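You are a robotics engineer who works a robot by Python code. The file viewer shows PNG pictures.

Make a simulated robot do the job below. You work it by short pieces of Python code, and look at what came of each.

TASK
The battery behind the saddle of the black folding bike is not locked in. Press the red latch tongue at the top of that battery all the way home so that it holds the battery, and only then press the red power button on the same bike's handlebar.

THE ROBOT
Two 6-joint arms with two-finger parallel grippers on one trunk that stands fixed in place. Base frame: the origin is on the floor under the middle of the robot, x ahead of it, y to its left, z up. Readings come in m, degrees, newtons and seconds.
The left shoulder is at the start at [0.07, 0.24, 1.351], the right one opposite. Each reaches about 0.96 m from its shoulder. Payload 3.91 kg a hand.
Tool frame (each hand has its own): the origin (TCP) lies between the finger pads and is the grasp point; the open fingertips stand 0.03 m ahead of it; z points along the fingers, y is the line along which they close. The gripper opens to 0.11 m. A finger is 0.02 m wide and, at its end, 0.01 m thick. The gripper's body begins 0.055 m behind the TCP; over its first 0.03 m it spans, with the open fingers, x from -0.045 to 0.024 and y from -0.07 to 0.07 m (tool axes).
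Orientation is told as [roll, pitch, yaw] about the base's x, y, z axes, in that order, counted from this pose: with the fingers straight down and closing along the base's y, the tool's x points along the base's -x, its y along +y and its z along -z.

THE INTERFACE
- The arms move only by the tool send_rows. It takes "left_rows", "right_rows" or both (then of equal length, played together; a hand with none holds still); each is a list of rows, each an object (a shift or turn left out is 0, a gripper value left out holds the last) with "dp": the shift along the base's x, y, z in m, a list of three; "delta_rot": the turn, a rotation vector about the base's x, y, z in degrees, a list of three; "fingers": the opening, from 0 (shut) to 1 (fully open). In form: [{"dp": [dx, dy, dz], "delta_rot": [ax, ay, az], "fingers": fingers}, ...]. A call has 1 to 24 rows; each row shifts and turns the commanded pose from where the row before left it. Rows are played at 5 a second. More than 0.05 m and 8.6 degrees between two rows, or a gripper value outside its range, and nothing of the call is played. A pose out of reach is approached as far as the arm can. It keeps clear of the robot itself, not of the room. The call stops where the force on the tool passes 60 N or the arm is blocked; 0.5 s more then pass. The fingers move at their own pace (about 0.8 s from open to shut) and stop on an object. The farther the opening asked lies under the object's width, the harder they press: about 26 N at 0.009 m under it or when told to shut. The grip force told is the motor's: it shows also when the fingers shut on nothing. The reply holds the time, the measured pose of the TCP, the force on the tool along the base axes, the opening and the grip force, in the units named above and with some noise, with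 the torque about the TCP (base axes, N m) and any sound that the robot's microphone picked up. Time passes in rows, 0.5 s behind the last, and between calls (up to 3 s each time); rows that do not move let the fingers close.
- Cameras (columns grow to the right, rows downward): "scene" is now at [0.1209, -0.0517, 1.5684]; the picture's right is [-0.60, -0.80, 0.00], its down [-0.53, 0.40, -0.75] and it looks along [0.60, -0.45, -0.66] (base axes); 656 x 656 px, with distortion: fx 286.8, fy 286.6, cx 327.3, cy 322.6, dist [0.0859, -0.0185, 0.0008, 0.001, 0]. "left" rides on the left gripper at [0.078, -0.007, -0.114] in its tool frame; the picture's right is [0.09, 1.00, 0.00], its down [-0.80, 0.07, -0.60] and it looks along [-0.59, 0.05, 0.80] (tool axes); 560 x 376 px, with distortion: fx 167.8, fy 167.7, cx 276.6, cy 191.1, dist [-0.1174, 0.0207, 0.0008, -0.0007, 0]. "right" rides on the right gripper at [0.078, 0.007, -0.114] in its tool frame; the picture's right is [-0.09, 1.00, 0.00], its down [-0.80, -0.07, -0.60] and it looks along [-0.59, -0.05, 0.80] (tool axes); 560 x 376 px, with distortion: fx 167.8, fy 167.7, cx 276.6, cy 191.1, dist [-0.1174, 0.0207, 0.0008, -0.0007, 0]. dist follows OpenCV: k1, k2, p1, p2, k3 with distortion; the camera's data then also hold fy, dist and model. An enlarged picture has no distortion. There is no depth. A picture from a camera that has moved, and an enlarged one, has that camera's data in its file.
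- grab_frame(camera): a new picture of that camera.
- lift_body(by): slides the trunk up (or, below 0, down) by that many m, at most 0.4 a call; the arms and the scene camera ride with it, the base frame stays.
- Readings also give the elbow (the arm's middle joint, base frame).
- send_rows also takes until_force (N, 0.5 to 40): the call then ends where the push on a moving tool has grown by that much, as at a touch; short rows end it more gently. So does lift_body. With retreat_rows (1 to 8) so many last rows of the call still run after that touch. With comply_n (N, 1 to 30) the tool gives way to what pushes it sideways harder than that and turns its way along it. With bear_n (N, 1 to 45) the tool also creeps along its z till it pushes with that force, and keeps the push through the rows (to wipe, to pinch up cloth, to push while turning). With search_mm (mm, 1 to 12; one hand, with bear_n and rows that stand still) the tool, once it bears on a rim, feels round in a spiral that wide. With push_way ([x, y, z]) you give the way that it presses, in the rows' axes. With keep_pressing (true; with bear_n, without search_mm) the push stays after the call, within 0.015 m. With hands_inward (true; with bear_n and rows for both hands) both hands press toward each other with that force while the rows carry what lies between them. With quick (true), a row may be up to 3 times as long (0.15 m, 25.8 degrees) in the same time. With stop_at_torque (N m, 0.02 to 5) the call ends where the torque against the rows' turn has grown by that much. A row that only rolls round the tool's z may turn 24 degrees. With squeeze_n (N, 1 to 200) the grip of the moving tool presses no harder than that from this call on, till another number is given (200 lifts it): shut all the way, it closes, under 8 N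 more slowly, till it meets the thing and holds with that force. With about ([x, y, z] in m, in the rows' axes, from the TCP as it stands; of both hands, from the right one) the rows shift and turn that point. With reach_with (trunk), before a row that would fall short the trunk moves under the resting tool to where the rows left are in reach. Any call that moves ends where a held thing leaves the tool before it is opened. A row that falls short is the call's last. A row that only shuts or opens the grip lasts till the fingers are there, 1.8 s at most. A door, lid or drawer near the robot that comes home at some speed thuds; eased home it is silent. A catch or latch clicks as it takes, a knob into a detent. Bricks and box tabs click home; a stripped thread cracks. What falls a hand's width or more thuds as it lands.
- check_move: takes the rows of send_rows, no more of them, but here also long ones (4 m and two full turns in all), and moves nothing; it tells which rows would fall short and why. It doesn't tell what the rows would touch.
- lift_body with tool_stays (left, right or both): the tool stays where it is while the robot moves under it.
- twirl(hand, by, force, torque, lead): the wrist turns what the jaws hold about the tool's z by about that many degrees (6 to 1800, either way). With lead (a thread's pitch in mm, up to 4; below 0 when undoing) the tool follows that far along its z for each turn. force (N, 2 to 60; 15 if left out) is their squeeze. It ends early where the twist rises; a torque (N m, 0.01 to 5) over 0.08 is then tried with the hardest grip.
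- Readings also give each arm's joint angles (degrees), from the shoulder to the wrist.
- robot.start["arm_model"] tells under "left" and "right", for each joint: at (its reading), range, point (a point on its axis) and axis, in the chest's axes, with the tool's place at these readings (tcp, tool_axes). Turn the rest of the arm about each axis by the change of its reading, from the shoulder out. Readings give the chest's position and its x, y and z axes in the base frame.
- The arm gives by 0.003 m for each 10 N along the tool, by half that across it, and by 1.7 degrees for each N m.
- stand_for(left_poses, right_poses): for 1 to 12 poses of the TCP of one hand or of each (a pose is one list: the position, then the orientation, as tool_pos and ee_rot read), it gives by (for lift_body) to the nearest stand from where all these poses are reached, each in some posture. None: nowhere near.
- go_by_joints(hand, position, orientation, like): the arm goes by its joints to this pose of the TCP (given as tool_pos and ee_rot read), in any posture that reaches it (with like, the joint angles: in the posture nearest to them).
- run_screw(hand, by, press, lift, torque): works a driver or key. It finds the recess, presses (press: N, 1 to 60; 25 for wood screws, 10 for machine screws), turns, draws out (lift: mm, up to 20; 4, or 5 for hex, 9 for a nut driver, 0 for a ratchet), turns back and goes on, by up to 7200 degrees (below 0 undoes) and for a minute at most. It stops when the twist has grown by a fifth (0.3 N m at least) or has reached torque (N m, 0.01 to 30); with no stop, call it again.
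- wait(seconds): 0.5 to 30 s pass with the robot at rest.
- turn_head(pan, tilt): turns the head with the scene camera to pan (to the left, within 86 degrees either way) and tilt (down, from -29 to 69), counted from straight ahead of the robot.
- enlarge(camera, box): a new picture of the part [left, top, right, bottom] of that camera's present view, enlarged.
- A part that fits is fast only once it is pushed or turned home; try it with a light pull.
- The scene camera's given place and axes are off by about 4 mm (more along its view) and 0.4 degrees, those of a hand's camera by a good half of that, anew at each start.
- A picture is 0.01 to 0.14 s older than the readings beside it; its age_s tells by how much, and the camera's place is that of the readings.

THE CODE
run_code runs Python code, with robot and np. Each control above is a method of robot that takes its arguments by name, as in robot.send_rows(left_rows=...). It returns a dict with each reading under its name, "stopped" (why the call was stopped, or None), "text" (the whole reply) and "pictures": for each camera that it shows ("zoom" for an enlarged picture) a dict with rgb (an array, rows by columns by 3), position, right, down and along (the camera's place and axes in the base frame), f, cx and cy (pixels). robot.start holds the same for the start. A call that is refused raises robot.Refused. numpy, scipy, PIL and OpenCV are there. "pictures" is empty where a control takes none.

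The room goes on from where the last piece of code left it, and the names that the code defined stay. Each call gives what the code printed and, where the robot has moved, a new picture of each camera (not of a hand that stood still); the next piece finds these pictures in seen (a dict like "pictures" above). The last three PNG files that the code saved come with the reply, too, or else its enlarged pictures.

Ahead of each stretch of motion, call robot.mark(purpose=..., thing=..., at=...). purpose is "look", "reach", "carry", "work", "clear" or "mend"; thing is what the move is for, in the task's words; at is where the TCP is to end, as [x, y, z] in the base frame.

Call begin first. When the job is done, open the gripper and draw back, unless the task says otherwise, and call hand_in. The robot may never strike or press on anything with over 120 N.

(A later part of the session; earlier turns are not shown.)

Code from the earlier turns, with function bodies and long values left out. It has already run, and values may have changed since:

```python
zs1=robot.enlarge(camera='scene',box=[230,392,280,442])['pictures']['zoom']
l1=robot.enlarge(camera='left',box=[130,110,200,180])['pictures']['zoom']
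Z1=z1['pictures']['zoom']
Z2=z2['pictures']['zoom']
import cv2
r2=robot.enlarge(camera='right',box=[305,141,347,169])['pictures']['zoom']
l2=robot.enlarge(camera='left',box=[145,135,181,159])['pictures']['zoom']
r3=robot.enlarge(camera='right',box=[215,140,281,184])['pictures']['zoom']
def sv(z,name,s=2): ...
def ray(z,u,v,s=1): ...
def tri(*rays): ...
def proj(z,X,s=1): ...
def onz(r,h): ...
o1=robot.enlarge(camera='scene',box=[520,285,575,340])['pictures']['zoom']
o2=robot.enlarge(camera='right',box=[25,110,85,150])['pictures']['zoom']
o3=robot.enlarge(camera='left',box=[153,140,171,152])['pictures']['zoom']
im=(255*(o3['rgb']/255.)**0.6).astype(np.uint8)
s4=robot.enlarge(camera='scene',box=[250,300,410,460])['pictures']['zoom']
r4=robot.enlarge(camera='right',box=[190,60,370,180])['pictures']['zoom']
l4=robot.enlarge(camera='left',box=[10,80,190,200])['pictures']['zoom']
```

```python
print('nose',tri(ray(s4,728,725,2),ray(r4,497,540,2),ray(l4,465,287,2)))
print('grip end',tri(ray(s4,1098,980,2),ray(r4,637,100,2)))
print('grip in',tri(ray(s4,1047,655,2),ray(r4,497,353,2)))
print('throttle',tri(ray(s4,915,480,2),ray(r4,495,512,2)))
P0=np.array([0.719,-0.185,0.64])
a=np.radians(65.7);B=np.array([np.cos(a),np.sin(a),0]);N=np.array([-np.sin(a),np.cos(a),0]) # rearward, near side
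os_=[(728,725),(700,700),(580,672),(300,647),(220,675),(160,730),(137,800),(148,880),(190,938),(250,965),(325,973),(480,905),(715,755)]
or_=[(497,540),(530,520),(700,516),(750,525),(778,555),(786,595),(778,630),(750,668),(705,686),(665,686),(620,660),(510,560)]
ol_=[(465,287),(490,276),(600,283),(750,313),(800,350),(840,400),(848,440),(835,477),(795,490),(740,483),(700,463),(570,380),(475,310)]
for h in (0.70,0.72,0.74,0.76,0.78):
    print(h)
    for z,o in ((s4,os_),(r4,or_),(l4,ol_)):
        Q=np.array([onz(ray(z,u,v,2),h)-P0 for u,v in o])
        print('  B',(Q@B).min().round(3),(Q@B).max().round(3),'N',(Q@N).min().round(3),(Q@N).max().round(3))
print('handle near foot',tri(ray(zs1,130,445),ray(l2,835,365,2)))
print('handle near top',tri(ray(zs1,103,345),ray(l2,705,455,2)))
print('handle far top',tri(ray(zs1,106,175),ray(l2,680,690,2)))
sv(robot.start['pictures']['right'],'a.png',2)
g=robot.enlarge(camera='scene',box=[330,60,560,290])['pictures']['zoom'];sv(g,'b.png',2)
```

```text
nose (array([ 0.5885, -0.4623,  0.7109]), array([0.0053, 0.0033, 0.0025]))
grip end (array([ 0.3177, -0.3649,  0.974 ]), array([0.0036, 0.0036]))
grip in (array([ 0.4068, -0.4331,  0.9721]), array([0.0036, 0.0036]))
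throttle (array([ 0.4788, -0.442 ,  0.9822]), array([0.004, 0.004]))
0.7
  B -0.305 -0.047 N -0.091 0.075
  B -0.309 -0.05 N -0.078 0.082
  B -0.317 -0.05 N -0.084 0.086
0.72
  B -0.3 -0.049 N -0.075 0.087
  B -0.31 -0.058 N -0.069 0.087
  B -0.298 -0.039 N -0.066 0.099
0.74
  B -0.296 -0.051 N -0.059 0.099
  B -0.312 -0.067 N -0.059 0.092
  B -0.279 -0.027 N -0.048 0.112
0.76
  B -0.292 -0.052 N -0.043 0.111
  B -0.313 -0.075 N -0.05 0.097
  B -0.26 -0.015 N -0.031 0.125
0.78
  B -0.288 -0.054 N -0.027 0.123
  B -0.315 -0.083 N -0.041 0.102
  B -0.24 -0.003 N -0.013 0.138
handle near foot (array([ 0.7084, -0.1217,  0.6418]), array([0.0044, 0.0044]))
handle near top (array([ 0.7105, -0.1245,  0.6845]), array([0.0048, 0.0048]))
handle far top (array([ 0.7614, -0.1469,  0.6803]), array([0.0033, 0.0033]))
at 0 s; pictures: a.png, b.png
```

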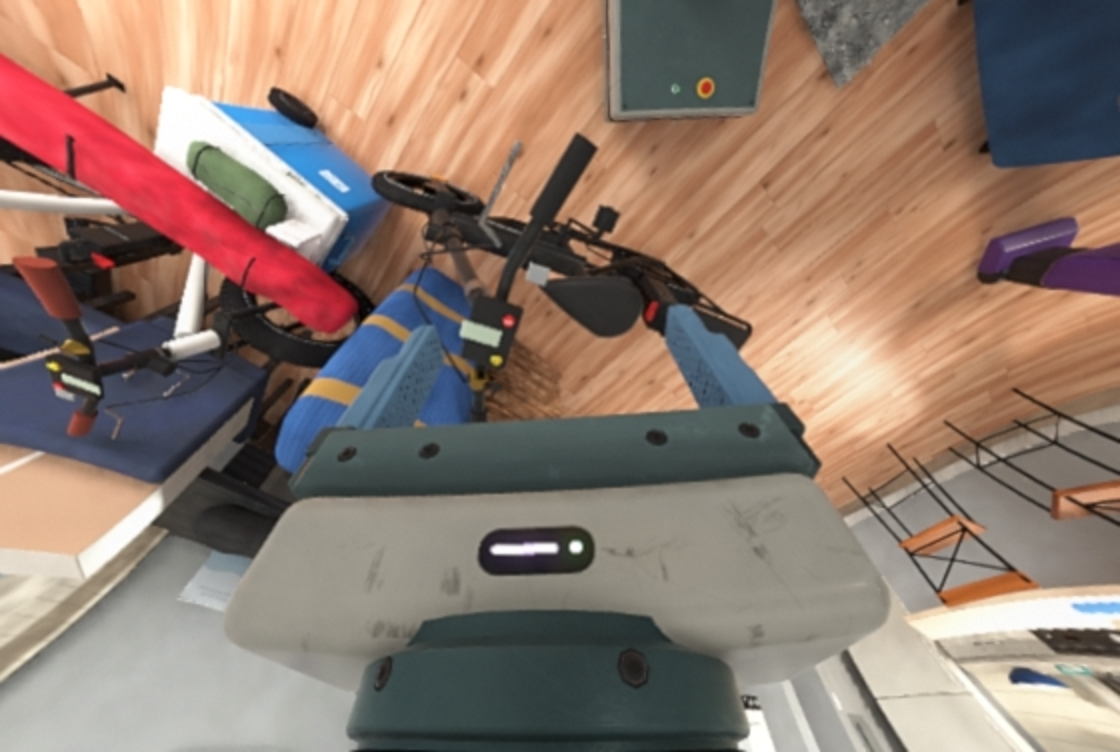

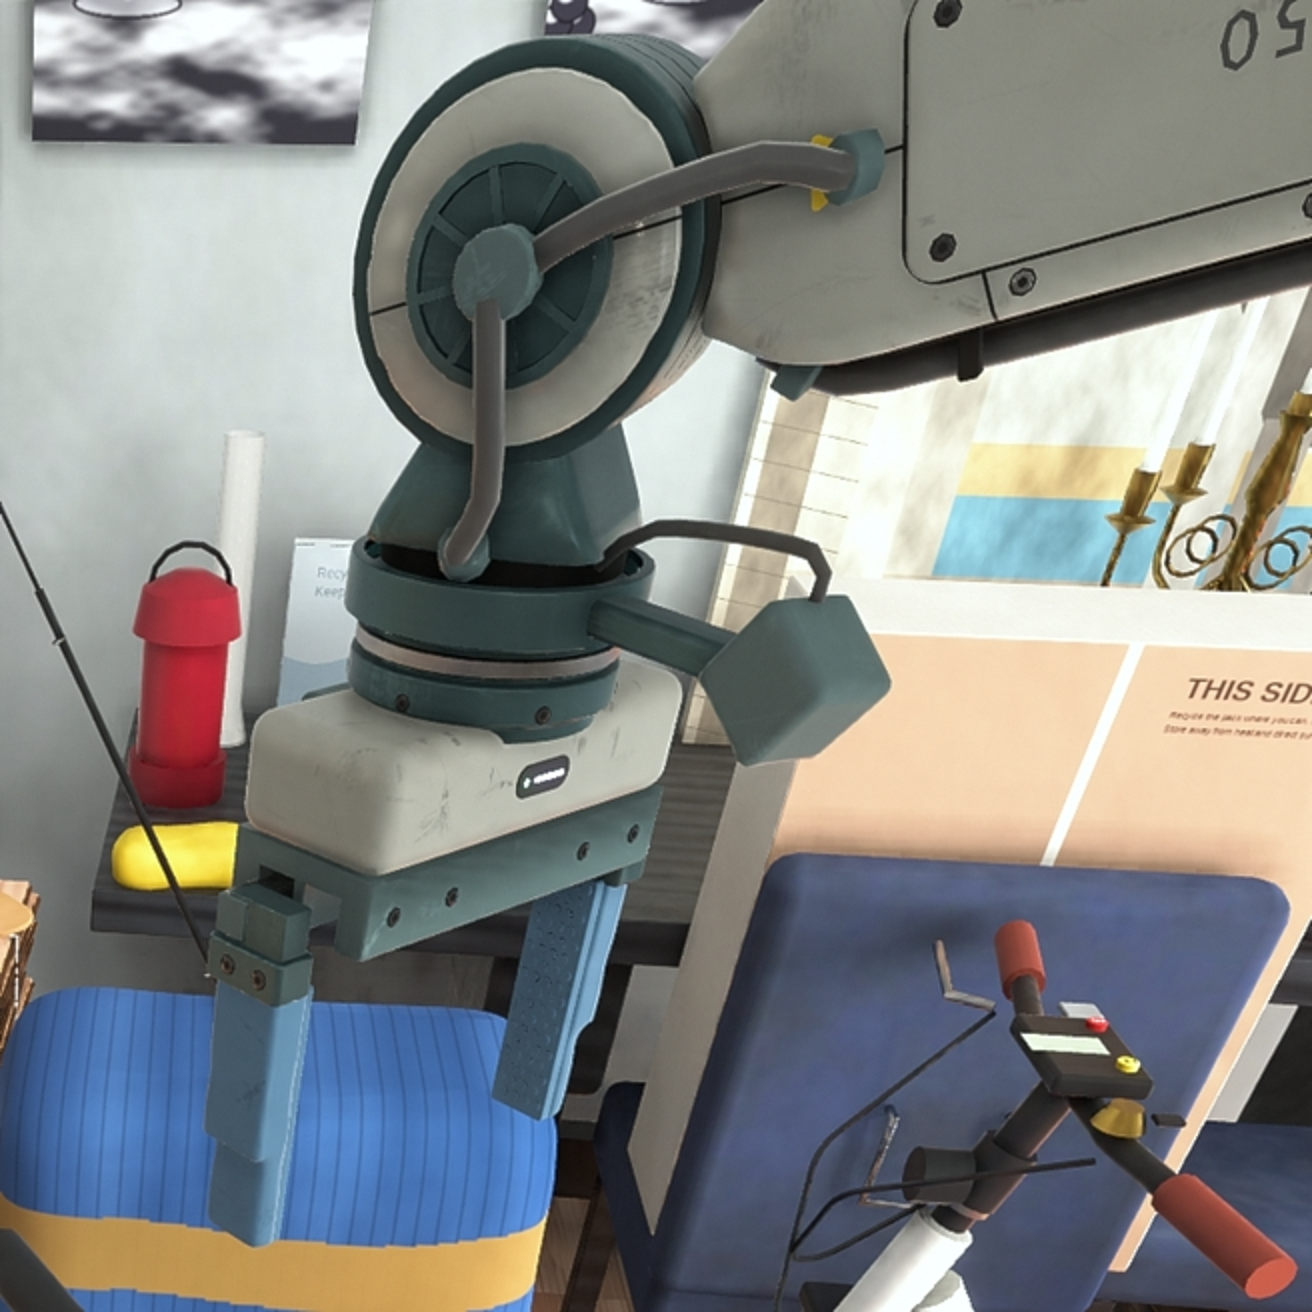

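```python
from scipy.spatial.transform import Rotation as Ro, Slerp
from scipy.optimize import least_squares
AM=robot.start['arm_model'];CH=np.array(robot.start['chest position']);CA=np.array(robot.start['chest axes']).T
R0=np.diag([-1.,1,-1])
def rpy2R(r): return Ro.from_euler('xyz',r,degrees=True).as_matrix()@R0
def R2rpy(R): return Ro.from_matrix(R@R0.T).as_euler('xyz',degrees=True)
def fk(h,q,dz=0):
    m=AM[h];R=np.eye(3);t=np.zeros(3);pts=[]
    for i in range(7):
        p=np.array(m['point'][i]);ax=np.array(m['axis'][i]);pts.append(R@p+t)
        if np.linalg.norm(ax)<.5: continue
        Ri=Ro.from_rotvec(ax/np.linalg.norm(ax)*np.radians(q[i]-m['at'][i])).as_matrix()
        t=R@(p-Ri@p)+t;R=R@Ri
    W=lambda p:CA@p+CH+[0,0,dz]
    return W(R@np.array(m['tcp'])+t),CA@R@np.array(m['tool_axes']).T,np.array([W(p) for p in pts])
IDX=[0,1,3,4,5,6]
def ik(h,p,R,q0,dz=0):
    def f(x):
        q=np.zeros(7);q[IDX]=x;a,b,_=fk(h,q,dz)
        return np.r_[a-p,.2*Ro.from_matrix(b@R.T).as_rotvec()]
    s=least_squares(f,np.array(q0,float)[IDX],method='lm');q=np.zeros(7);q[IDX]=s.x
    return q,np.linalg.norm(s.fun)
for h in('left','right'):
    a_,b_,c_=fk(h,robot.start[h+'_joint angles']);print(a_,R2rpy(b_),np.linalg.norm(c_[3]-c_[1]),np.linalg.norm(c_[5]-c_[3]))
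def toolR(az,lean,roll=0):
    az,lean=np.radians([az,lean]);u=np.array([np.cos(az),np.sin(az),0])
    z=-(u*np.sin(lean)+np.array([0,0,np.cos(lean)]));x=u*np.cos(lean)-np.array([0,0,np.sin(lean)])
    return np.c_[x,np.cross(z,x),z]@Ro.from_euler('z',roll,degrees=True).as_matrix()
Zu=np.array([0,0,1.])
tipS=P0-0.024*B+0.022*N+0.003*Zu;tipE=P0+0.016*B+0.012*N+0.003*Zu
for h,az,lean,roll in(('left',125,70,180),('left',130,70,180),('left',130,80,180),('left',135,70,180),('right',145,70,180),('right',145,45,0),('right',245,-8,0)):
    R=toolR(az,lean,roll)
    print(h,az,lean,robot.stand_for(**{h+'_poses':[list(t-0.03*R[:,2])+list(R2rpy(R)) for t in(tipS,tipE)]})['text'])
    for dz in(-0.1,-0.15,-0.18,-0.21,-0.25):
        o=[]
        for t in(tipS,tipE):
            q,e=ik(h,t-0.03*R[:,2],R,[35,-15,0,35,10,20,0],dz);o+=[q.round(0),round(e,3)]
        print('  ',dz,*o,fk(h,q,dz)[2][3].round(2))
```

```text
[0.4478 0.3781 1.2971] [ 0.0255 -0.0928  0.0101] 0.4104269678842864 0.3605483784337455
[ 0.3975 -0.4167  1.3396] [-0.0146 -0.0567  0.0527] 0.41053195883012034 0.36056661519517147
left 125 70 by: None
   -0.1 [ 40. -20.   0.   6. 101. -30.  44.] 0.007 [ 42. -18.   0.   6.  99. -32.  48.] 0.013 [0.34 0.11 0.97]
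   -0.15 [ 28. -22.   0.  35.  67. -33.  78.] 0.0 [ 32. -19.   0.  31.  72. -35.  76.] 0.0 [0.29 0.11 0.88]
   -0.18 [ 25. -23.   0.  45.  57. -36.  89.] 0.0 [ 29. -20.   0.  42.  61. -38.  88.] 0.0 [0.27 0.1  0.84]
   -0.21 [ 23. -25.   0.  53.  49. -39.  97.] 0.0 [ 26. -21.   0.  50.  53. -41.  96.] 0.0 [0.26 0.09 0.81]
   -0.25 [ 22. -26.   0.  61.  42. -44. 104.] 0.0 [ 25. -22.   0.  58.  46. -45. 104.] 0.0 [0.25 0.08 0.77]
left 130 70 by: None
   -0.1 [ 39. -21.   0.   6. 110. -27.  37.] 0.003 [ 41. -19.   0.   6. 107. -29.  42.] 0.008 [0.34 0.11 0.97]
   -0.15 [ 26. -23.   0.  39.  66. -28.  80.] 0.0 [ 29. -20.   0.  35.  70. -30.  79.] 0.0 [0.27 0.1  0.88]
   -0.18 [ 23. -25.   0.  48.  54. -31.  92.] 0.0 [ 26. -21.   0.  45.  58. -33.  91.] 0.0 [0.26 0.09 0.84]
   -0.21 [ 21. -26.   0.  55.  46. -35. 100.] 0.0 [ 24. -22.   0.  53.  50. -36.  99.] 0.0 [0.24 0.08 0.8 ]
   -0.25 [ 20. -28.   0.  63.  38. -39. 107.] 0.0 [ 23. -24.   0.  61.  42. -41. 108.] 0.0 [0.23 0.07 0.76]
left 130 80 by: None
   -0.1 [ 37. -20.   0.   6. 121. -35.  27.] 0.019 [ 39. -18.   0.   6. 118. -36.  31.] 0.024 [0.33 0.11 0.96]
   -0.15 [ 29. -22.   0.  27. 100. -33.  48.] 0.0 [ 34. -19.   0.  22. 104. -35.  47.] 0.0 [0.3  0.11 0.89]
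   -0.18 [ 24. -23.   0.  40.  85. -32.  64.] 0.0 [ 28. -20.   0.  37.  88. -34.  63.] 0.0 [0.27 0.1  0.84]
   -0.21 [ 22. -24.   0.  49.  74. -33.  75.] 0.0 [ 25. -21.   0.  46.  77. -35.  75.] 0.0 [0.25 0.09 0.8 ]
   -0.25 [ 19. -26.   0.  58.  62. -36.  87.] 0.0 [ 22. -22.   0.  56.  65. -37.  88.] 0.0 [0.23 0.08 0.76]
left 135 70 by: None
   -0.1 [ 36. -22.   0.  12. 114. -23.  35.] 0.0 [ 40. -20.   0.   6. -64.  26. 214.] 0.003 [0.33 0.1  0.97]
   -0.15 [ 24. -25.   0.  41.  65. -23.  81.] 0.0 [ 27. -22.   0.  38.  69. -25.  81.] 0.0 [0.26 0.09 0.87]
   -0.18 [ 21. -26.   0.  49.  52. -26.  94.] 0.0 [ 24. -23.   0.  47.  56. -28.  94.] 0.0 [0.24 0.08 0.83]
   -0.21 [ 19. -28.   0.  56.  42. -30. 103.] 0.0 [ 22. -24.   0.  54.  46. -31. 103.] 0.0 [0.23 0.07 0.8 ]
   -0.25 [ 18. -30.   0.  64.  34. -35. 111.] 0.0 [ 21. -26.   0.  62.  37. -36. 111.] 0.0 [0.22 0.06 0.76]
right 145 70 by: None
   -0.1 [ 58. -14.   0. -38.  55.  62. 157.] 0.0 [ 55. -16.   0. -27.  59.  60. 149.] 0.0 [ 0.4  -0.13  1.04]
   -0.15 [ 13. -16.   0.  62.  89.  41.  88.] 0.0 [ 65. -17.   0. -42.  60.  62. 154.] 0.0 [ 0.43 -0.12  1.05]
   -0.18 [ 12. -17.   0.  69.  94.  41.  80.] 0.0 [ 17. -19.   0.  61.  89.  43.  85.] 0.0 [ 0.2  -0.11  0.81]
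   -0.21 [ 11. -18.   0.  74.  98.  42.  73.] 0.0 [ 16. -20.   0.  67.  93.  44.  78.] 0.0 [ 0.19 -0.1   0.78]
   -0.25 [ 11. -19.   0.  81. 103.  43.  64.] 0.0 [ 15. -21.   0.  74.  98.  45.  69.] 0.0 [ 0.19 -0.09  0.74]
right 145 45 by: -0.7
   -0.1 [  18.  -13.    0.   62.  130.   50. -122.] 0.0 [  23.  -15.    0.   53.  126.   50. -117.] 0.0 [ 0.24 -0.14  0.9 ]
   -0.15 [  17.  -14.    0.   71.  134.   56. -130.] 0.0 [  22.  -16.    0.   64.  130.   55. -125.] 0.0 [ 0.23 -0.13  0.84]
   -0.18 [  17.  -15.    0.   76.  135.   59. -134.] 0.0 [  21.  -17.    0.   69.  131.   58. -130.] 0.0 [ 0.23 -0.12  0.81]
   -0.21 [  17.  -16.    0.   81.  136.   63. -137.] 0.0 [  21.  -18.    0.   73.  132.   62. -133.] 0.0 [ 0.23 -0.11  0.78]
   -0.25 [  18.  -17.    0.   86.  137.   67. -141.] 0.0 [  22.  -19.    0.   79.  133.   66. -138.] 0.0 [ 0.23 -0.11  0.75]
right 245 -8 by: -0.3
   -0.1 [ 42.  -6.   0.  35. -11. -81. -59.] 0.0 [ 56.  -8.   0.   6. -12. -67. -53.] 0.001 [ 0.42 -0.19  1.04]
   -0.15 [ 40.  -6.   0.  47. -12. -91. -61.] 0.0 [ 46.  -8.   0.  34. -13. -85. -57.] 0.0 [ 0.38 -0.18  0.94]
   -0.18 [ 39.  -6.   0.  53. -12. -96. -62.] 0.0 [ 45.  -9.   0.  41. -13. -91. -59.] 0.0 [ 0.37 -0.18  0.9 ]
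   -0.21 [  39.   -6.    0.   57.  -12. -100.  -63.] 0.0 [ 45.  -9.   0.  47. -13. -96. -59.] 0.0 [ 0.37 -0.18  0.87]
   -0.25 [  40.   -7.    0.   62.  -13. -106.  -64.] 0.0 [  45.   -9.    0.   53.  -14. -102.  -61.] 0.0 [ 0.37 -0.18  0.83]
at 0 s; pictures: scene
```

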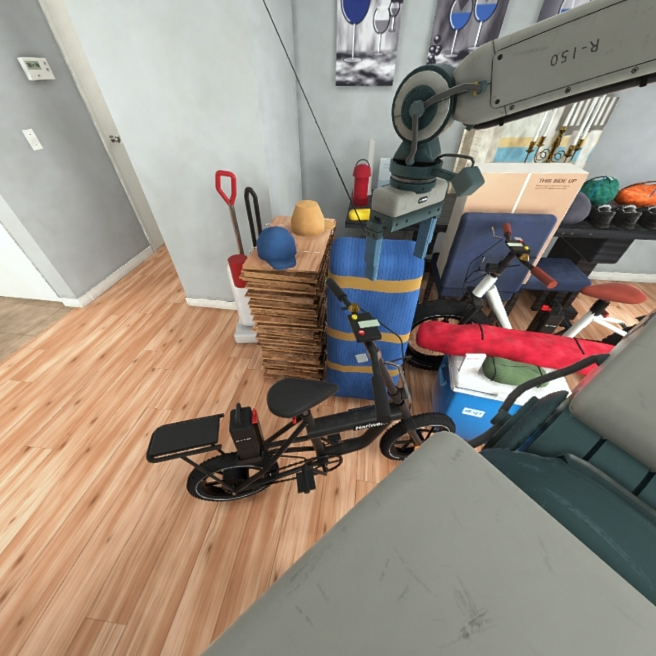

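```python
def leanR(az,lean,yaw):
    u=np.array([np.cos(np.radians(az)),np.sin(np.radians(az)),0])
    return Ro.from_rotvec(np.cross(Zu,u)*np.radians(lean)).as_matrix()@rpy2R([0,0,yaw])
tipS=P0-0.024*B+0.024*N-0.004*Zu;tipE=P0+0.018*B+0.016*N-0.004*Zu
for az,lean,yaw in((0,0,66),(0,0,-24),(156,10,66),(156,20,66),(156,30,-24),(156,45,-24),(185,10,66),(185,20,66),(185,30,66),(185,45,66),(120,10,66),(66,8,66)):
    R=leanR(az,lean,yaw)
    s=robot.stand_for(right_poses=[list(t-0.03*R[:,2])+list(R2rpy(R)) for t in(tipS,tipE)])
    dz=s.get('by');o=[]
    if dz is not None:
        for t in(tipS,tipE):
            q,e=ik('right',t-0.03*R[:,2],R,[35,-5,0,50,0,-80,0],dz);o+=[q.round(0),round(e,3)]
    print(az,lean,yaw,s['text'],*o)
R=leanR(156,45,-24)
d=tipS-0.03*R[:,2]-np.array(robot.start['right_tool_pos'])
print(robot.check_move(right_rows=[{'dp':list(d),'delta_rot':list(Ro.from_matrix(R@R0.T).as_rotvec(degrees=True))}])['text'])
R=leanR(156,10,66)
d=tipS-0.03*R[:,2]-np.array(robot.start['right_tool_pos'])+[0,0,.15]
print(robot.check_move(right_rows=[{'dp':list(d),'delta_rot':list(Ro.from_matrix(R@R0.T).as_rotvec(degrees=True))}])['text'])
```

```text
0 0 66 by: -0.3 [  39.   -5.    0.   71.   -4. -111.  -64.] 0.0 [  43.   -8.    0.   64.   -6. -107.  -62.] 0.0
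0 0 -24 by: -0.3 [  39.   -5.    0.   71.   -4. -111.   26.] 0.0 [  43.   -8.    0.   64.   -6. -107.   28.] 0.0
156 10 66 by: -0.3 [  34.   -7.    0.   80.  -11. -105.  -66.] 0.0 [  38.  -10.    0.   72.  -13. -102.  -64.] 0.0
156 20 66 by: -0.3 [ 29.  -9.   0.  86. -17. -97. -68.] 0.0 [ 33. -13.   0.  79. -20. -94. -65.] 0.0
156 30 -24 by: -0.5 [  40.  -14.    0.  100.  -27. -112.   14.] 0.0 [  43.  -18.    0.   94.  -30. -108.   16.] 0.0
156 45 -24 by: -0.7 [  57.  -18.    0.  104.  -39. -116.    4.] 0.0 [  59.  -22.    0.   98.  -41. -111.    7.] 0.0
185 10 66 by: -0.3 [  34.   -5.    0.   81.   -4. -104.  -65.] 0.0 [  37.   -8.    0.   74.   -6. -101.  -63.] 0.0
185 20 66 by: -0.3 [ 28.  -5.   0.  88.  -3. -96. -65.] 0.0 [ 32.  -9.   0.  82.  -7. -94. -64.] 0.0
185 30 66 by: -0.3 [ 23.  -5.   0.  94.  -2. -87. -66.] 0.0 [ 26.  -9.   0.  88.  -6. -84. -65.] 0.0
185 45 66 by: -0.2 [ 12.  -4.   0.  87.   0. -54. -67.] 0.0 [ 15.  -8.   0.  82.  -4. -52. -66.] 0.0
120 10 66 by: -0.3 [  36.   -8.    0.   75.  -17. -107.  -67.] 0.0 [  40.  -11.    0.   67.  -18. -104.  -64.] 0.0
66 8 66 by: -0.3 [  41.   -7.    0.   67.  -13. -112.  -66.] 0.0 [  46.  -10.    0.   58.  -14. -108.  -63.] 0.0
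right hand would fall short: row 1 (row 1: joint 2 at its end (1 is at the shoulder); short by 0.575 m and 38.0 degrees; another posture of the arm reaches the last pose; with reach_with the robot looks for a place from which the rows are in reach)
right hand would fall short: row 1 (row 1: joint 2 at its end (1 is at the shoulder); short by 0.505 m and 53.0 degrees; another posture of the arm reaches the last pose; with reach_with the robot looks for a place from which the rows are in reach)
at 0 s; pictures: scene
```

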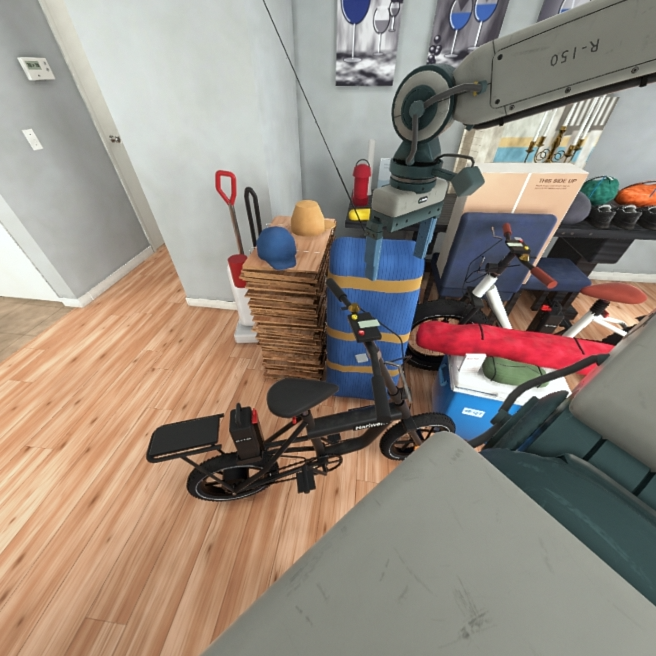

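```python
S0=robot.start['pictures']['scene'];L0=robot.start['pictures']['left'];Rr0=robot.start['pictures']['right']
p,d1=ray(L0,0,297);_,d2=ray(L0,48,235);n=np.cross(d1,d2)
for uv in((265,0),(315,120),(360,222)):
    c,d=ray(S0,*uv);print('rod',c+d*((p-c)@n)/(d@n))
bl1=tri(ray(s4,1305,843,2),ray(r4,437,105,2))[0];bl2=tri(ray(s4,1228,548,2),ray(r4,335,358,2))[0];print('brake',bl1,bl2)
gl=onz(ray(Z2,97,70),0.974);print('far grip',gl)
OB=[(np.array([0.3177,-0.3649,0.974]),np.array([0.4068,-0.4331,0.972]),0.018),(np.array([0.4068,-0.4331,0.972]),np.array([0.56,-0.53,0.97]),0.015),(np.array([0.53,-0.515,0.97]),np.array([0.6,-0.55,0.97]),0.04),(np.array([0.6,-0.55,0.97]),gl,0.03),(bl1,bl2,0.008),(P0-0.125*B+0.02*Zu,P0-0.25*B+0.02*Zu,0.08)]
def segd(P,a,b):
    t=np.clip((P-a)@(b-a)/((b-a)@(b-a)),0,1);return np.linalg.norm(P-(a+t[:,None]*(b-a)),axis=1)
def clear(q,dz=0):
    p,R,pt=fk('right',q,dz);out=[]
    for a,b,r in((pt[1],pt[3],.065),(pt[3],pt[5],.055),(pt[5],p-0.08*R[:,2],.075),(p-.06*R[:,2],p+.02*R[:,2],.015)):
        P=a+np.linspace(0,1,15)[:,None]*(b-a)
        out.append(min(segd(P,o[0],o[1]).min()-o[2]-r for o in OB))
    return np.array(out)
q0=np.array(robot.start['right_joint angles'])
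def jpath(qa,qb,dz=0):
    T=np.linspace(0,1,25);P=np.array([fk('right',qa+t*(qb-qa),dz)[0] for t in T]);C=np.array([clear(qa+t*(qb-qa),dz) for t in T])
    return dict(dev=segd(P,P[0],P[-1]).max().round(3),devt=np.linalg.norm(P-(P[0]+T[:,None]*(P[-1]-P[0])),axis=1).max().round(3),sink=(min(P[0,2],P[-1,2])-P[:,2].min()).round(3),clear=C.min(0).round(3),length=np.linalg.norm(np.diff(P,axis=0),axis=1).sum().round(3))
for pos,lean in(([0.70,-0.19,1.25],30),([0.68,-0.25,1.3],45),([0.66,-0.3,1.3],45),([0.64,-0.35,1.3],40),([0.6,-0.35,1.33],50),([0.6,-0.4,1.3],35),([0.68,-0.35,1.25],25),([0.7,-0.32,1.25],30),([0.66,-0.4,1.25],20)):
    R=leanR(182,lean,30)
    q,e=ik('right',np.array(pos),R,[55,10,0,80,0,-90,-30])
    print(pos,lean,q.round(0),round(e,4),jpath(q0,q))
```

```text
rod [ 1.7069 -0.9305  1.728 ]
rod [ 1.6338 -1.1123  1.3421]
rod [ 1.5544 -1.4166  0.7672]
brake [ 0.3127 -0.4464  0.9719] [ 0.4016 -0.5093  0.9743]
far grip [ 0.8454 -0.6091  0.974 ]
[0.7, -0.19, 1.25] 30 [  52.   -7.    0.   97.   -6. -119.  -30.] 0.0 {'dev': np.float64(0.303), 'devt': np.float64(0.341), 'sink': np.float64(0.004), 'clear': array([0.025, 0.035, 0.263, 0.283]), 'length': np.float64(0.968)}
[0.68, -0.25, 1.3] 45 [  50.    3.    0.  109.    4. -114.  -28.] 0.0 {'dev': np.float64(0.267), 'devt': np.float64(0.281), 'sink': np.float64(0.0), 'clear': array([0.033, 0.043, 0.303, 0.314]), 'length': np.float64(0.834)}
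[0.66, -0.3, 1.3] 45 [  49.   13.    0.  112.   15. -115.  -24.] 0.0 {'dev': np.float64(0.262), 'devt': np.float64(0.268), 'sink': np.float64(0.0), 'clear': array([0.042, 0.052, 0.303, 0.314]), 'length': np.float64(0.803)}
[0.64, -0.35, 1.3] 40 [  49.   22.    0.  111.   27. -118.  -20.] 0.0 {'dev': np.float64(0.27), 'devt': np.float64(0.271), 'sink': np.float64(0.0), 'clear': array([0.063, 0.073, 0.3  , 0.311]), 'length': np.float64(0.808)}
[0.6, -0.35, 1.33] 50 [  47.   29.    0.  121.   33. -114.  -13.] 0.0 {'dev': np.float64(0.234), 'devt': np.float64(0.234), 'sink': np.float64(0.0), 'clear': array([0.068, 0.078, 0.323, 0.314]), 'length': np.float64(0.705)}
[0.6, -0.4, 1.3] 35 [  48.   34.    0.  112.   41. -120.  -15.] 0.0 {'dev': np.float64(0.269), 'devt': np.float64(0.269), 'sink': np.float64(0.0), 'clear': array([0.092, 0.102, 0.295, 0.288]), 'length': np.float64(0.79)}
[0.68, -0.35, 1.25] 25 [  52.   17.    0.   96.   19. -123.  -27.] 0.0 {'dev': np.float64(0.32), 'devt': np.float64(0.328), 'sink': np.float64(0.0), 'clear': array([0.067, 0.077, 0.258, 0.256]), 'length': np.float64(0.956)}
[0.7, -0.32, 1.25] 30 [  52.   12.    0.   96.   14. -118.  -28.] 0.0 {'dev': np.float64(0.313), 'devt': np.float64(0.325), 'sink': np.float64(0.0), 'clear': array([0.055, 0.065, 0.261, 0.267]), 'length': np.float64(0.944)}
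[0.66, -0.4, 1.25] 20 [  53.   24.    0.   94.   26. -126.  -27.] 0.0 {'dev': np.float64(0.329), 'devt': np.float64(0.332), 'sink': np.float64(0.0), 'clear': array([0.083, 0.093, 0.253, 0.24 ]), 'length': np.float64(0.969)}
at 0 s; pictures: none, as the robot has not moved
```

```python
from scipy.optimize import minimize
import time
def rod(ax,a):
    K=np.array([[0,-ax[2],ax[1]],[ax[2],0,-ax[0]],[-ax[1],ax[0],0]]);return np.eye(3)+np.sin(a)[:,None,None]*K+(1-np.cos(a))[:,None,None]*(K@K)
def fkv(Q,dz=0):
    m=AM['right'];n=len(Q);R=np.tile(np.eye(3),(n,1,1));t=np.zeros((n,3));pts=[]
    for i in range(7):
        p=np.array(m['point'][i]);ax=np.array(m['axis'][i]);pts.append(R@p+t)
        if i==2: continue
        Ri=rod(ax/np.linalg.norm(ax),np.radians(Q[:,i]-m['at'][i]))
        t=np.einsum('nij,nj->ni',R,p-Ri@p)+t;R=R@Ri
    W=lambda p:p@CA.T+CH+[0,0,dz]
    return W(R@np.array(m['tcp'])+t),CA@R@np.array(m['tool_axes']).T,[W(p) for p in pts]
def clearv(Q,dz=0):
    p,R,pt=fkv(Q,dz);out=[];s=np.linspace(0,1,12)[None,:,None]
    for a,b,r in((pt[1],pt[3],.065),(pt[3],pt[5],.055),(pt[5],p-0.08*R[:,:,2],.075),(p-.06*R[:,:,2],p+.02*R[:,:,2],.015)):
        P=(a[:,None]+s*(b-a)[:,None]).reshape(-1,3)
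        out.append(np.min([segd(P,o[0],o[1]).reshape(len(Q),-1).min(1)-o[2]-r for o in OB],0))
    return np.min(out,0)
DZ=-0.23
RA=leanR(66,6,66)
q2,e=ik('right',tipS-0.03*RA[:,2]+0.11*Zu,RA,[40,-6,0,60,-10,-100,-60],DZ);print(q2,e)
T=np.linspace(0,1,21)[:,None]
def paths(x):
    q1=np.zeros(7);q1[IDX]=x[:6]*50;qc=np.zeros(7);qc[IDX]=x[6:]*50
    return q0+T*(q1-q0),(1-T)**2*q1+2*T*(1-T)*qc+T**2*q2
def cost(x):
    c=0
    for Q in paths(x):
        p,R,_=fkv(Q);ang=np.arccos(np.clip((np.einsum('nij,nij->n',R[1:],R[:-1])-1)/2,-1,1))
        c+=np.linalg.norm(np.diff(p,axis=0),axis=1).sum()+.08*ang.sum()+0.0003*np.linalg.norm(np.diff(Q,axis=0),axis=1).sum()
    return c
def cons(x):
    A,Bq=paths(x);p=fkv(A)[0]
    return 10*np.r_[clearv(A)-.07,clearv(Bq)-.06,.15-np.linalg.norm(p-(p[0]+T*(p[-1]-p[0])),axis=1),p[:,2]-min(p[0,2],p[-1,2])+.03,(Bq[:,5]+112)/100,(-25-Bq[:,5])/100,(Bq[:,1]+8)/100,(135-Bq[:,3])/100]
res=[]
for x0 in([50,45,110,30,-60,-40,60,5,80,0,-90,-60],[10,45,125,30,-40,-40,0,-8,110,0,-70,-60]):
    r=minimize(cost,np.array(x0)/50,method='SLSQP',constraints={'type':'ineq','fun':cons},bounds=[(-1,3),(-.1,1.3),(.4,2.7),(-3,3),(-2.2,-.5),(-3.3,3.3)]+[(-4,4)]*6,options={'maxiter':60})
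    A,Bq=paths(r.x);res.append(r.x);print(r.fun,r.message,cons(r.x).min(),(r.x*50).round(0))
    for Q in(A,Bq):
        p,R,pt=fkv(Q);c=clearv(Q)
        for i in range(0,21,5):print('  ',Q[i].round(0),p[i].round(2),R[i][:,2].round(2),pt[3][i].round(2),c[i].round(3))
```

```text
[  42.6682   -6.7838    0.       71.4058  -11.4821 -116.7172  -66.2115] 5.653541411970221e-16
1.4472926048503967 Iteration limit reached -0.4717246937287967 [   6.   39.  132.   -4.  -25. -105.   66.   43.  104.  115.  -91. -126.]
   [   3.  132.    0.  122.  -51.   72. -156.] [ 0.4  -0.42  1.34] [ 0. -0. -1.] [ 0.07 -0.54  1.63] 0.314
   [   4.  109.    0.  124.  -39.   48. -143.] [ 0.45 -0.33  1.31] [ 0.28  0.65 -0.7 ] [ 0.08 -0.63  1.49] 0.308
   [   5.   86.    0.  127.  -27.   24. -130.] [ 0.49 -0.29  1.35] [ 0.53  0.84 -0.08] [ 0.09 -0.65  1.32] 0.294
   [   5.   63.    0.  129.  -16.   -1. -117.] [ 0.53 -0.31  1.36] [0.75 0.55 0.36] [ 0.11 -0.6   1.16] 0.208
   [   6.   39.    0.  132.   -4.  -25. -105.] [ 0.56 -0.33  1.31] [0.93 0.16 0.34] [ 0.12 -0.5   1.04] 0.105
   [   6.   39.    0.  132.   -4.  -25. -105.] [ 0.56 -0.33  1.31] [0.93 0.16 0.34] [ 0.12 -0.5   1.04] 0.105
   [  31.   38.    0.  118.   40.  -55. -110.] [ 0.66 -0.36  1.34] [ 0.97  0.24 -0.07] [ 0.25 -0.49  1.08] 0.062
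   [  45.   30.    0.  103.   54.  -81. -106.] [ 0.7  -0.33  1.33] [ 0.81  0.43 -0.4 ] [ 0.34 -0.44  1.11] 0.068
   [  49.   15.    0.   87.   36. -101.  -91.] [ 0.74 -0.29  1.21] [ 0.53  0.36 -0.76] [ 0.38 -0.35  1.11] 0.062
   [  43.   -7.    0.   71.  -11. -117.  -66.] [ 0.69 -0.19  1.01] [-0.04 -0.1  -0.99] [ 0.36 -0.19  1.07] 0.117
1.1413449224856715 Iteration limit reached -0.4717246937287967 [  -9.   28.  132.  -17.  -25. -117.    4.  -10.  142.   -9.  -69. -131.]
   [   3.  132.    0.  122.  -51.   72. -156.] [ 0.4  -0.42  1.34] [ 0. -0. -1.] [ 0.07 -0.54  1.63] 0.314
   [   0.  106.    0.  124.  -42.   48. -146.] [ 0.45 -0.33  1.28] [ 0.25  0.66 -0.71] [ 0.09 -0.63  1.47] 0.275
   [  -3.   80.    0.  127.  -34.   24. -136.] [ 0.49 -0.29  1.28] [ 0.53  0.84 -0.11] [ 0.09 -0.64  1.28] 0.23
   [  -6.   54.    0.  129.  -25.   -1. -127.] [ 0.52 -0.31  1.26] [0.82 0.5  0.29] [ 0.07 -0.57  1.11] 0.138
   [  -9.   28.    0.  132.  -17.  -25. -117.] [ 0.53 -0.32  1.18] [0.98 0.03 0.17] [ 0.03 -0.43  0.99] 0.067
   [  -9.   28.    0.  132.  -17.  -25. -117.] [ 0.53 -0.32  1.18] [0.98 0.03 0.17] [ 0.03 -0.43  0.99] 0.067
   [  -1.   12.    0.  132.  -13.  -47. -119.] [ 0.56 -0.31  1.16] [ 0.98 -0.18 -0.06] [ 0.09 -0.32  0.95] 0.066
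   [  11.    0.    0.  122.  -11.  -70. -111.] [ 0.61 -0.28  1.09] [ 0.87 -0.19 -0.45] [ 0.16 -0.24  0.95] 0.073
   [ 25.  -6.   0. 102. -11. -93. -94.] [ 0.66 -0.22  1.03] [ 0.55 -0.09 -0.83] [ 0.26 -0.2   0.99] 0.093
   [  43.   -7.    0.   71.  -11. -117.  -66.] [ 0.69 -0.19  1.01] [-0.04 -0.1  -0.99] [ 0.36 -0.19  1.07] 0.117
at 0 s; pictures: none, as the robot has not moved
```

```python
DZ=-0.18
RA=leanR(66,4,66)
q2,e=ik('right',tipS-0.03*RA[:,2]+0.085*Zu,RA,[40,-6,0,60,-10,-100,-60],DZ);print(q2,e)
def cons(x):
    A,Bq=paths(x);p=fkv(A)[0]
    return 10*np.r_[clearv(A)-.09,clearv(Bq)-.07,.15-np.linalg.norm(p-(p[0]+T*(p[-1]-p[0])),axis=1),p[:,2]-min(p[0,2],p[-1,2])+.03,(Bq[:,5]+112)/100,(-25-Bq[:,5])/100,(Bq[:,1]+7)/100,(135-Bq[:,3])/100]
r=minimize(cost,res[1],method='SLSQP',constraints={'type':'ineq','fun':cons},bounds=[(-1,3),(-.1,1.3),(.4,2.7),(-3,3),(-2.2,-.6),(-3.3,3.3)]+[(-4,4)]*6,options={'maxiter':100})
A,Bq=paths(r.x);print(r.fun,r.message,cons(r.x).min(),(r.x*50).round(0))
for Q in(A,Bq):
    p,R,pt=fkv(Q);c=clearv(Q)
    for i in range(0,21,4):print('  ',Q[i].round(0),p[i].round(2),R[i][:,2].round(2),pt[3][i].round(2),c[i].round(3))
q1=A[-1];p1,R1,_=fk('right',q1);print(p1,R2rpy(R1))
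print(robot.stand_for(right_poses=[list(p[i])+list(R2rpy(R[i])) for i in range(0,21,2)])['text'])
```

```text
[  38.8228   -5.7255    0.       66.1685   -8.3604 -106.8259  -64.6259] 9.701442622991985e-16
1.2059490681669962 Optimization terminated successfully -5.083879194012209e-07 [ -11.   37.  134.  -10.  -30. -118.   -4.  -14.  145.  -25.  -63. -130.]
   [   3.  132.    0.  122.  -51.   72. -156.] [ 0.4  -0.42  1.34] [ 0. -0. -1.] [ 0.07 -0.54  1.63] 0.314
   [   0.  113.    0.  124.  -43.   52. -148.] [ 0.44 -0.34  1.29] [ 0.19  0.55 -0.81] [ 0.09 -0.62  1.51] 0.281
   [  -3.   94.    0.  126.  -35.   31. -141.] [ 0.47 -0.29  1.28] [ 0.42  0.83 -0.37] [ 0.09 -0.65  1.38] 0.253
   [  -5.   75.    0.  129.  -27.   11. -133.] [ 0.5  -0.29  1.28] [0.67 0.74 0.05] [ 0.08 -0.64  1.24] 0.205
   [  -8.   56.    0.  131.  -19.  -10. -125.] [ 0.52 -0.32  1.24] [0.89 0.41 0.22] [ 0.06 -0.58  1.12] 0.136
   [ -11.   37.    0.  134.  -10.  -30. -118.] [ 0.52 -0.33  1.17] [1.   0.07 0.06] [ 0.03 -0.49  1.02] 0.09
   [ -11.   37.    0.  134.  -10.  -30. -118.] [ 0.52 -0.33  1.17] [1.   0.07 0.06] [ 0.03 -0.49  1.02] 0.09
   [  -7.   19.    0.  135.  -15.  -44. -120.] [ 0.53 -0.33  1.15] [ 0.99 -0.16 -0.03] [ 0.04 -0.37  0.96] 0.074
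   [   0.    5.    0.  128.  -17.  -58. -115.] [ 0.56 -0.31  1.1 ] [ 0.92 -0.28 -0.29] [ 0.09 -0.28  0.94] 0.07
   [  10.   -3.    0.  115.  -17.  -74. -105.] [ 0.61 -0.27  1.03] [ 0.76 -0.23 -0.61] [ 0.16 -0.22  0.95] 0.085
   [ 23.  -7.   0.  94. -14. -90. -88.] [ 0.66 -0.21  0.96] [ 0.45 -0.12 -0.88] [ 0.25 -0.19  0.98] 0.104
   [  39.   -6.    0.   66.   -8. -107.  -65.] [ 0.69 -0.2   0.93] [-0.03 -0.06 -1.  ] [ 0.34 -0.2   1.05] 0.099
[ 0.5198 -0.3316  1.1659] [-100.3018   72.0837   84.3453]
by: 0.0
at 0 s; pictures: scene
```

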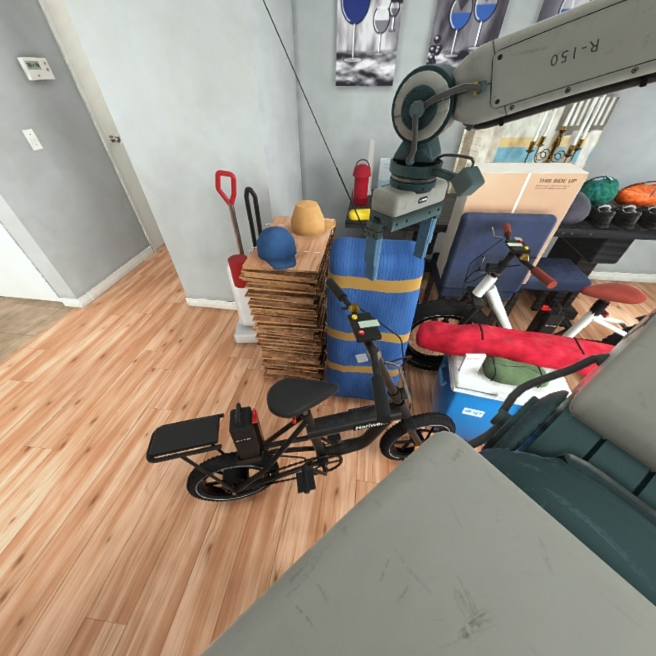

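```python
robot.mark(purpose='reach',thing='red latch tongue of the battery',at=[float(v) for v in tipS+0.03*Zu])
st=robot.go_by_joints(hand='right',position=[float(v) for v in p1],orientation=[float(v) for v in R2rpy(R1)],like=[float(v) for v in q1])
print(st['text']);print(q1)
```

```text
Traceback (most recent call last):
  File "code13", line 2, in <module>
    st=robot.go_by_joints(hand='right',position=[float(v) for v in p1],orientation=[float(v) for v in R2rpy(R1)],like=[float(v) for v in q1])
Refused: it found no way there; nothing moved
at 0 s; pictures: scene
```

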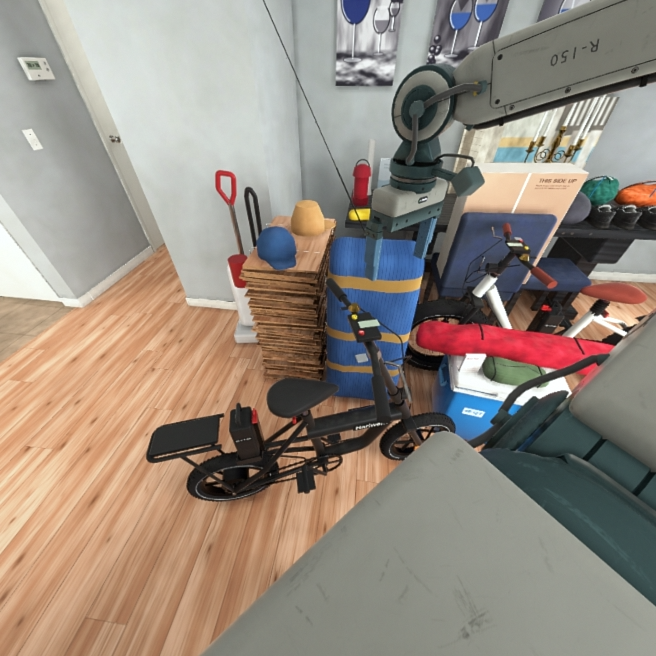

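```python
cands=[]
for q4max in(128,123,118):
    def cons(x):
        A,Bq=paths(x);p=fkv(A)[0]
        return 10*np.r_[clearv(A)-.09,clearv(Bq)-.06,.14-np.linalg.norm(p-(p[0]+T*(p[-1]-p[0])),axis=1),p[:,2]-min(p[0,2],p[-1,2])+.02,(Bq[:,5]+112)/100,(-25-Bq[:,5])/100,(Bq[:,1]+7)/100,(q4max-Bq[:,3])/100]
    r=minimize(cost,res[1],method='SLSQP',constraints={'type':'ineq','fun':cons},bounds=[(-1,3),(-.1,1.3),(.4,2.7),(-3,3),(-2.2,-.6),(-3.3,3.3)]+[(-4,4)]*6,options={'maxiter':100})
    A,Bq=paths(r.x);print(r.fun,r.message,cons(r.x).min(),(r.x*50).round(0));cands.append(r.x)
    for Q in(A,Bq):
        p,R,pt=fkv(Q);c=clearv(Q)
        for i in range(0,21,5):print('  ',Q[i].round(0),p[i].round(2),R[i][:,2].round(2),pt[3][i].round(2),c[i].round(3))
print(robot.check_move(right_rows=[{'dp':[-0.015,0.01,-0.008]}]*10)['text'])
print(robot.check_move(right_rows=[{'dp':list(p1-np.array(robot.start['right_tool_pos'])),'delta_rot':list(Ro.from_matrix(R1@R0.T).as_rotvec(degrees=True))}])['text'])
```

```text
2.0163879376642138 Inequality constraints incompatible -0.1690477761711179 [   4.   31.  129.  138.  -36. -113.  -25.  -15.  137.  118.  -80. -132.]
   [   3.  132.    0.  122.  -51.   72. -156.] [ 0.4  -0.42  1.34] [ 0. -0. -1.] [ 0.07 -0.54  1.63] 0.314
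   [   3.  107.    0.  123.   -4.   45. -145.] [ 0.44 -0.28  1.38] [ 0.22  0.92 -0.32] [ 0.08 -0.63  1.47] 0.342
   [   4.   82.    0.  125.   43.   18. -135.] [ 0.52 -0.32  1.41] [0.63 0.69 0.36] [ 0.09 -0.65  1.29] 0.276
   [   4.   56.    0.  127.   91.   -9. -124.] [ 0.54 -0.3   1.3 ] [0.77 0.58 0.25] [ 0.1  -0.58  1.13] 0.171
   [   4.   31.    0.  129.  138.  -36. -113.] [ 0.45 -0.2   1.3 ] [0.32 0.78 0.54] [ 0.11 -0.45  1.  ] 0.074
   [   4.   31.    0.  129.  138.  -36. -113.] [ 0.45 -0.2   1.3 ] [0.32 0.78 0.54] [ 0.11 -0.45  1.  ] 0.074
   [  -5.   11.    0.  128.  121.  -57. -117.] [ 0.41 -0.12  1.22] [0.21 0.84 0.51] [ 0.06 -0.32  0.95] 0.055
   [  -2.   -1.    0.  117.   91.  -76. -111.] [ 0.45 -0.05  1.11] [0.22 0.97 0.15] [ 0.08 -0.23  0.94] 0.073
   [ 13.  -7.   0.  97.  48. -92. -93.] [ 0.56 -0.04  0.95] [ 0.16  0.82 -0.55] [ 0.18 -0.19  0.96] 0.103
   [  39.   -6.    0.   66.   -8. -107.  -65.] [ 0.69 -0.2   0.93] [-0.03 -0.06 -1.  ] [ 0.34 -0.2   1.05] 0.099
1.828714056490631 Positive directional derivative for linesearch -0.78441425685983 [  -0.   30.  130.  140.  -30. -165.  -18.  -14.  140.   91.   -9. -131.]
   [   3.  132.    0.  122.  -51.   72. -156.] [ 0.4  -0.42  1.34] [ 0. -0. -1.] [ 0.07 -0.54  1.63] 0.314
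   [   2.  107.    0.  124.   -3.   47. -158.] [ 0.43 -0.28  1.37] [ 0.18  0.93 -0.31] [ 0.09 -0.63  1.47] 0.335
   [   1.   81.    0.  126.   45.   21. -160.] [ 0.51 -0.32  1.4 ] [0.6  0.7  0.38] [ 0.09 -0.65  1.29] 0.262
   [   0.   56.    0.  128.   92.   -4. -163.] [ 0.54 -0.31  1.29] [0.78 0.55 0.29] [ 0.09 -0.58  1.12] 0.161
   [  -0.   30.    0.  130.  140.  -30. -165.] [ 0.46 -0.21  1.29] [0.43 0.7  0.57] [ 0.09 -0.45  1.  ] 0.07
   [  -0.   30.    0.  130.  140.  -30. -165.] [ 0.46 -0.21  1.29] [0.43 0.7  0.57] [ 0.09 -0.45  1.  ] 0.07
   [  -4.   11.    0.  130.  113.  -27. -146.] [ 0.48 -0.17  1.24] [0.62 0.55 0.56] [ 0.06 -0.32  0.95] 0.061
   [   1.   -1.    0.  119.   79.  -39. -123.] [ 0.56 -0.12  1.16] [0.74 0.61 0.29] [ 0.1  -0.23  0.94] 0.075
   [ 15.  -7.   0.  98.  38. -66. -96.] [ 0.66 -0.08  1.  ] [ 0.64  0.64 -0.43] [ 0.2  -0.19  0.96] 0.101
   [  39.   -6.    0.   66.   -8. -107.  -65.] [ 0.69 -0.2   0.93] [-0.03 -0.06 -1.  ] [ 0.34 -0.2   1.05] 0.099
1.8457886339221568 Positive directional derivative for linesearch -1.231796079055337 [   1.   34.  129.  146.  -30. -165.  -27.  -14.  139.   77.   -5. -123.]
   [   3.  132.    0.  122.  -51.   72. -156.] [ 0.4  -0.42  1.34] [ 0. -0. -1.] [ 0.07 -0.54  1.63] 0.314
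   [   3.  108.    0.  124.   -2.   47. -158.] [ 0.43 -0.28  1.38] [ 0.18  0.93 -0.31] [ 0.08 -0.63  1.48] 0.341
   [   2.   83.    0.  125.   47.   21. -160.] [ 0.51 -0.32  1.41] [0.61 0.7  0.37] [ 0.09 -0.65  1.3 ] 0.273
   [   1.   59.    0.  127.   97.   -4. -163.] [ 0.54 -0.31  1.3 ] [0.78 0.56 0.27] [ 0.09 -0.59  1.14] 0.178
   [   1.   34.    0.  129.  146.  -30. -165.] [ 0.46 -0.22  1.3 ] [0.41 0.72 0.56] [ 0.09 -0.47  1.01] 0.084
   [   1.   34.    0.  129.  146.  -30. -165.] [ 0.46 -0.22  1.3 ] [0.41 0.72 0.56] [ 0.09 -0.47  1.01] 0.084
   [  -7.   14.    0.  129.  111.  -25. -143.] [ 0.48 -0.18  1.21] [0.68 0.55 0.49] [ 0.04 -0.34  0.95] 0.056
   [  -4.    0.    0.  118.   73.  -37. -119.] [ 0.55 -0.13  1.11] [0.8  0.57 0.18] [ 0.06 -0.24  0.94] 0.067
   [ 12.  -6.   0.  98.  33. -64. -93.] [ 0.64 -0.09  0.96] [ 0.65  0.57 -0.5 ] [ 0.17 -0.19  0.96] 0.098
   [  39.   -6.    0.   66.   -8. -107.  -65.] [ 0.69 -0.2   0.93] [-0.03 -0.06 -1.  ] [ 0.34 -0.2   1.05] 0.099
right hand would fall short: row 7, 8, 9, 10 (row 7: joint 3 at its end (1 is at the shoulder); short by 0.005 m and 0.0 degrees; no clear posture reaches the last pose from here; it does with the tool turned by [0.0, 30.0, 0.0] degrees about the base axes; with reach_with the robot looks for a place from which the rows are in reach)
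right hand would fall short: row 1 (row 1: joint 2 at its end (1 is at the shoulder); short by 0.192 m and 146.0 degrees; another posture of the arm reaches the last pose; with reach_with the robot looks for a place from which the rows are in reach)
at 0 s; pictures: scene
```

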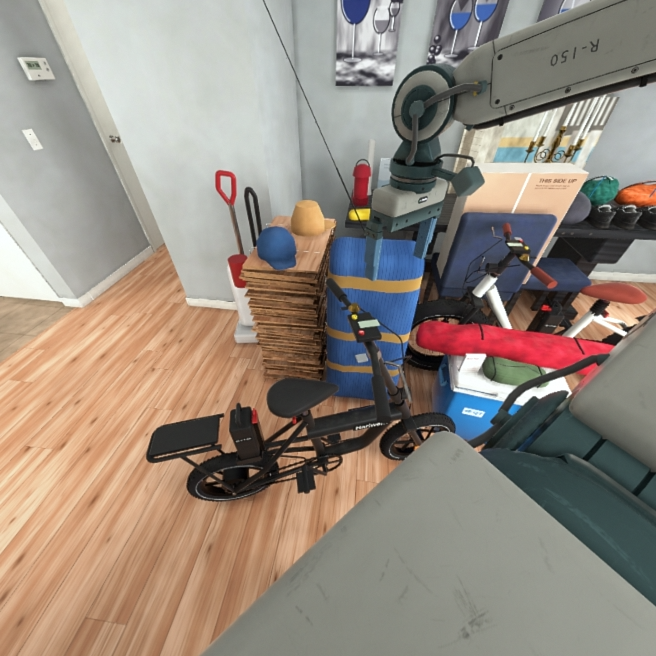

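```python
def gj(q,dz=0):
    p,R,_=fk('right',q,dz)
    return robot.go_by_joints(hand='right',position=[float(v) for v in p],orientation=[float(v) for v in R2rpy(R)],like=[float(v) for v in q])
st=None
for q in([-8,40,0,132,-10,-45,-110],[-6,45,0,131,-15,-40,-118],[-5,50,0,130,-10,-30,-120],[-9,42,0,133,-12,-22,-120]):
    q=np.array(q,float);j=jpath(q0,q);print(q,j)
    if j['clear'].min()<0.07: continue
    try:
        st=gj(q);print(st['text']);break
    except robot.Refused as e: print(e)
```

```text
[  -8.   40.    0.  132.  -10.  -45. -110.] {'dev': np.float64(0.119), 'devt': np.float64(0.119), 'sink': np.float64(0.0), 'clear': array([0.208, 0.098, 0.104, 0.169]), 'length': np.float64(0.379)}
time: 5.0
left_tool_pos: [0.4497, 0.3796, 1.2947]
left_ee_rot: [-0.1, 0.1, 0.0]
left_contact_force: [-0.3, 0.4, -1.0]
left_ft_torque: [0.0, -0.01, 0.0]
left_opening: 0.1098
left_gripper_force: 0.1
left_joint angles: [-11.4, 146.3, 0.0, 119.6, 138.3, -54.9, 19.6]
left_elbow: [0.1547, 0.4692, 1.6808]
right_tool_pos: [0.5359, -0.3807, 1.1528]
right_ee_rot: [-75.4, 67.6, 96.3]
right_contact_force: [1.2, -0.3, -0.2]
right_ft_torque: [-0.02, 0.02, -0.02]
right_opening: 0.11
right_gripper_force: 0.0
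right_joint angles: [-57.6, 139.4, 0.0, 132.7, -24.5, -90.7, -3.9]
right_elbow: [0.3452, -0.5061, 1.4979]
trunk travel left (down, up): [-0.846, 0.094]
chest position: [0.0024, 0.0001, 1.3498]
chest axes: [[1.0, 0.0, -0.0025], [0.0, 1.0, 0.0001], [0.0025, -0.0001, 1.0]]
head pan, tilt: [-37.0, 41.2]
at 5 s; pictures: scene, right
```

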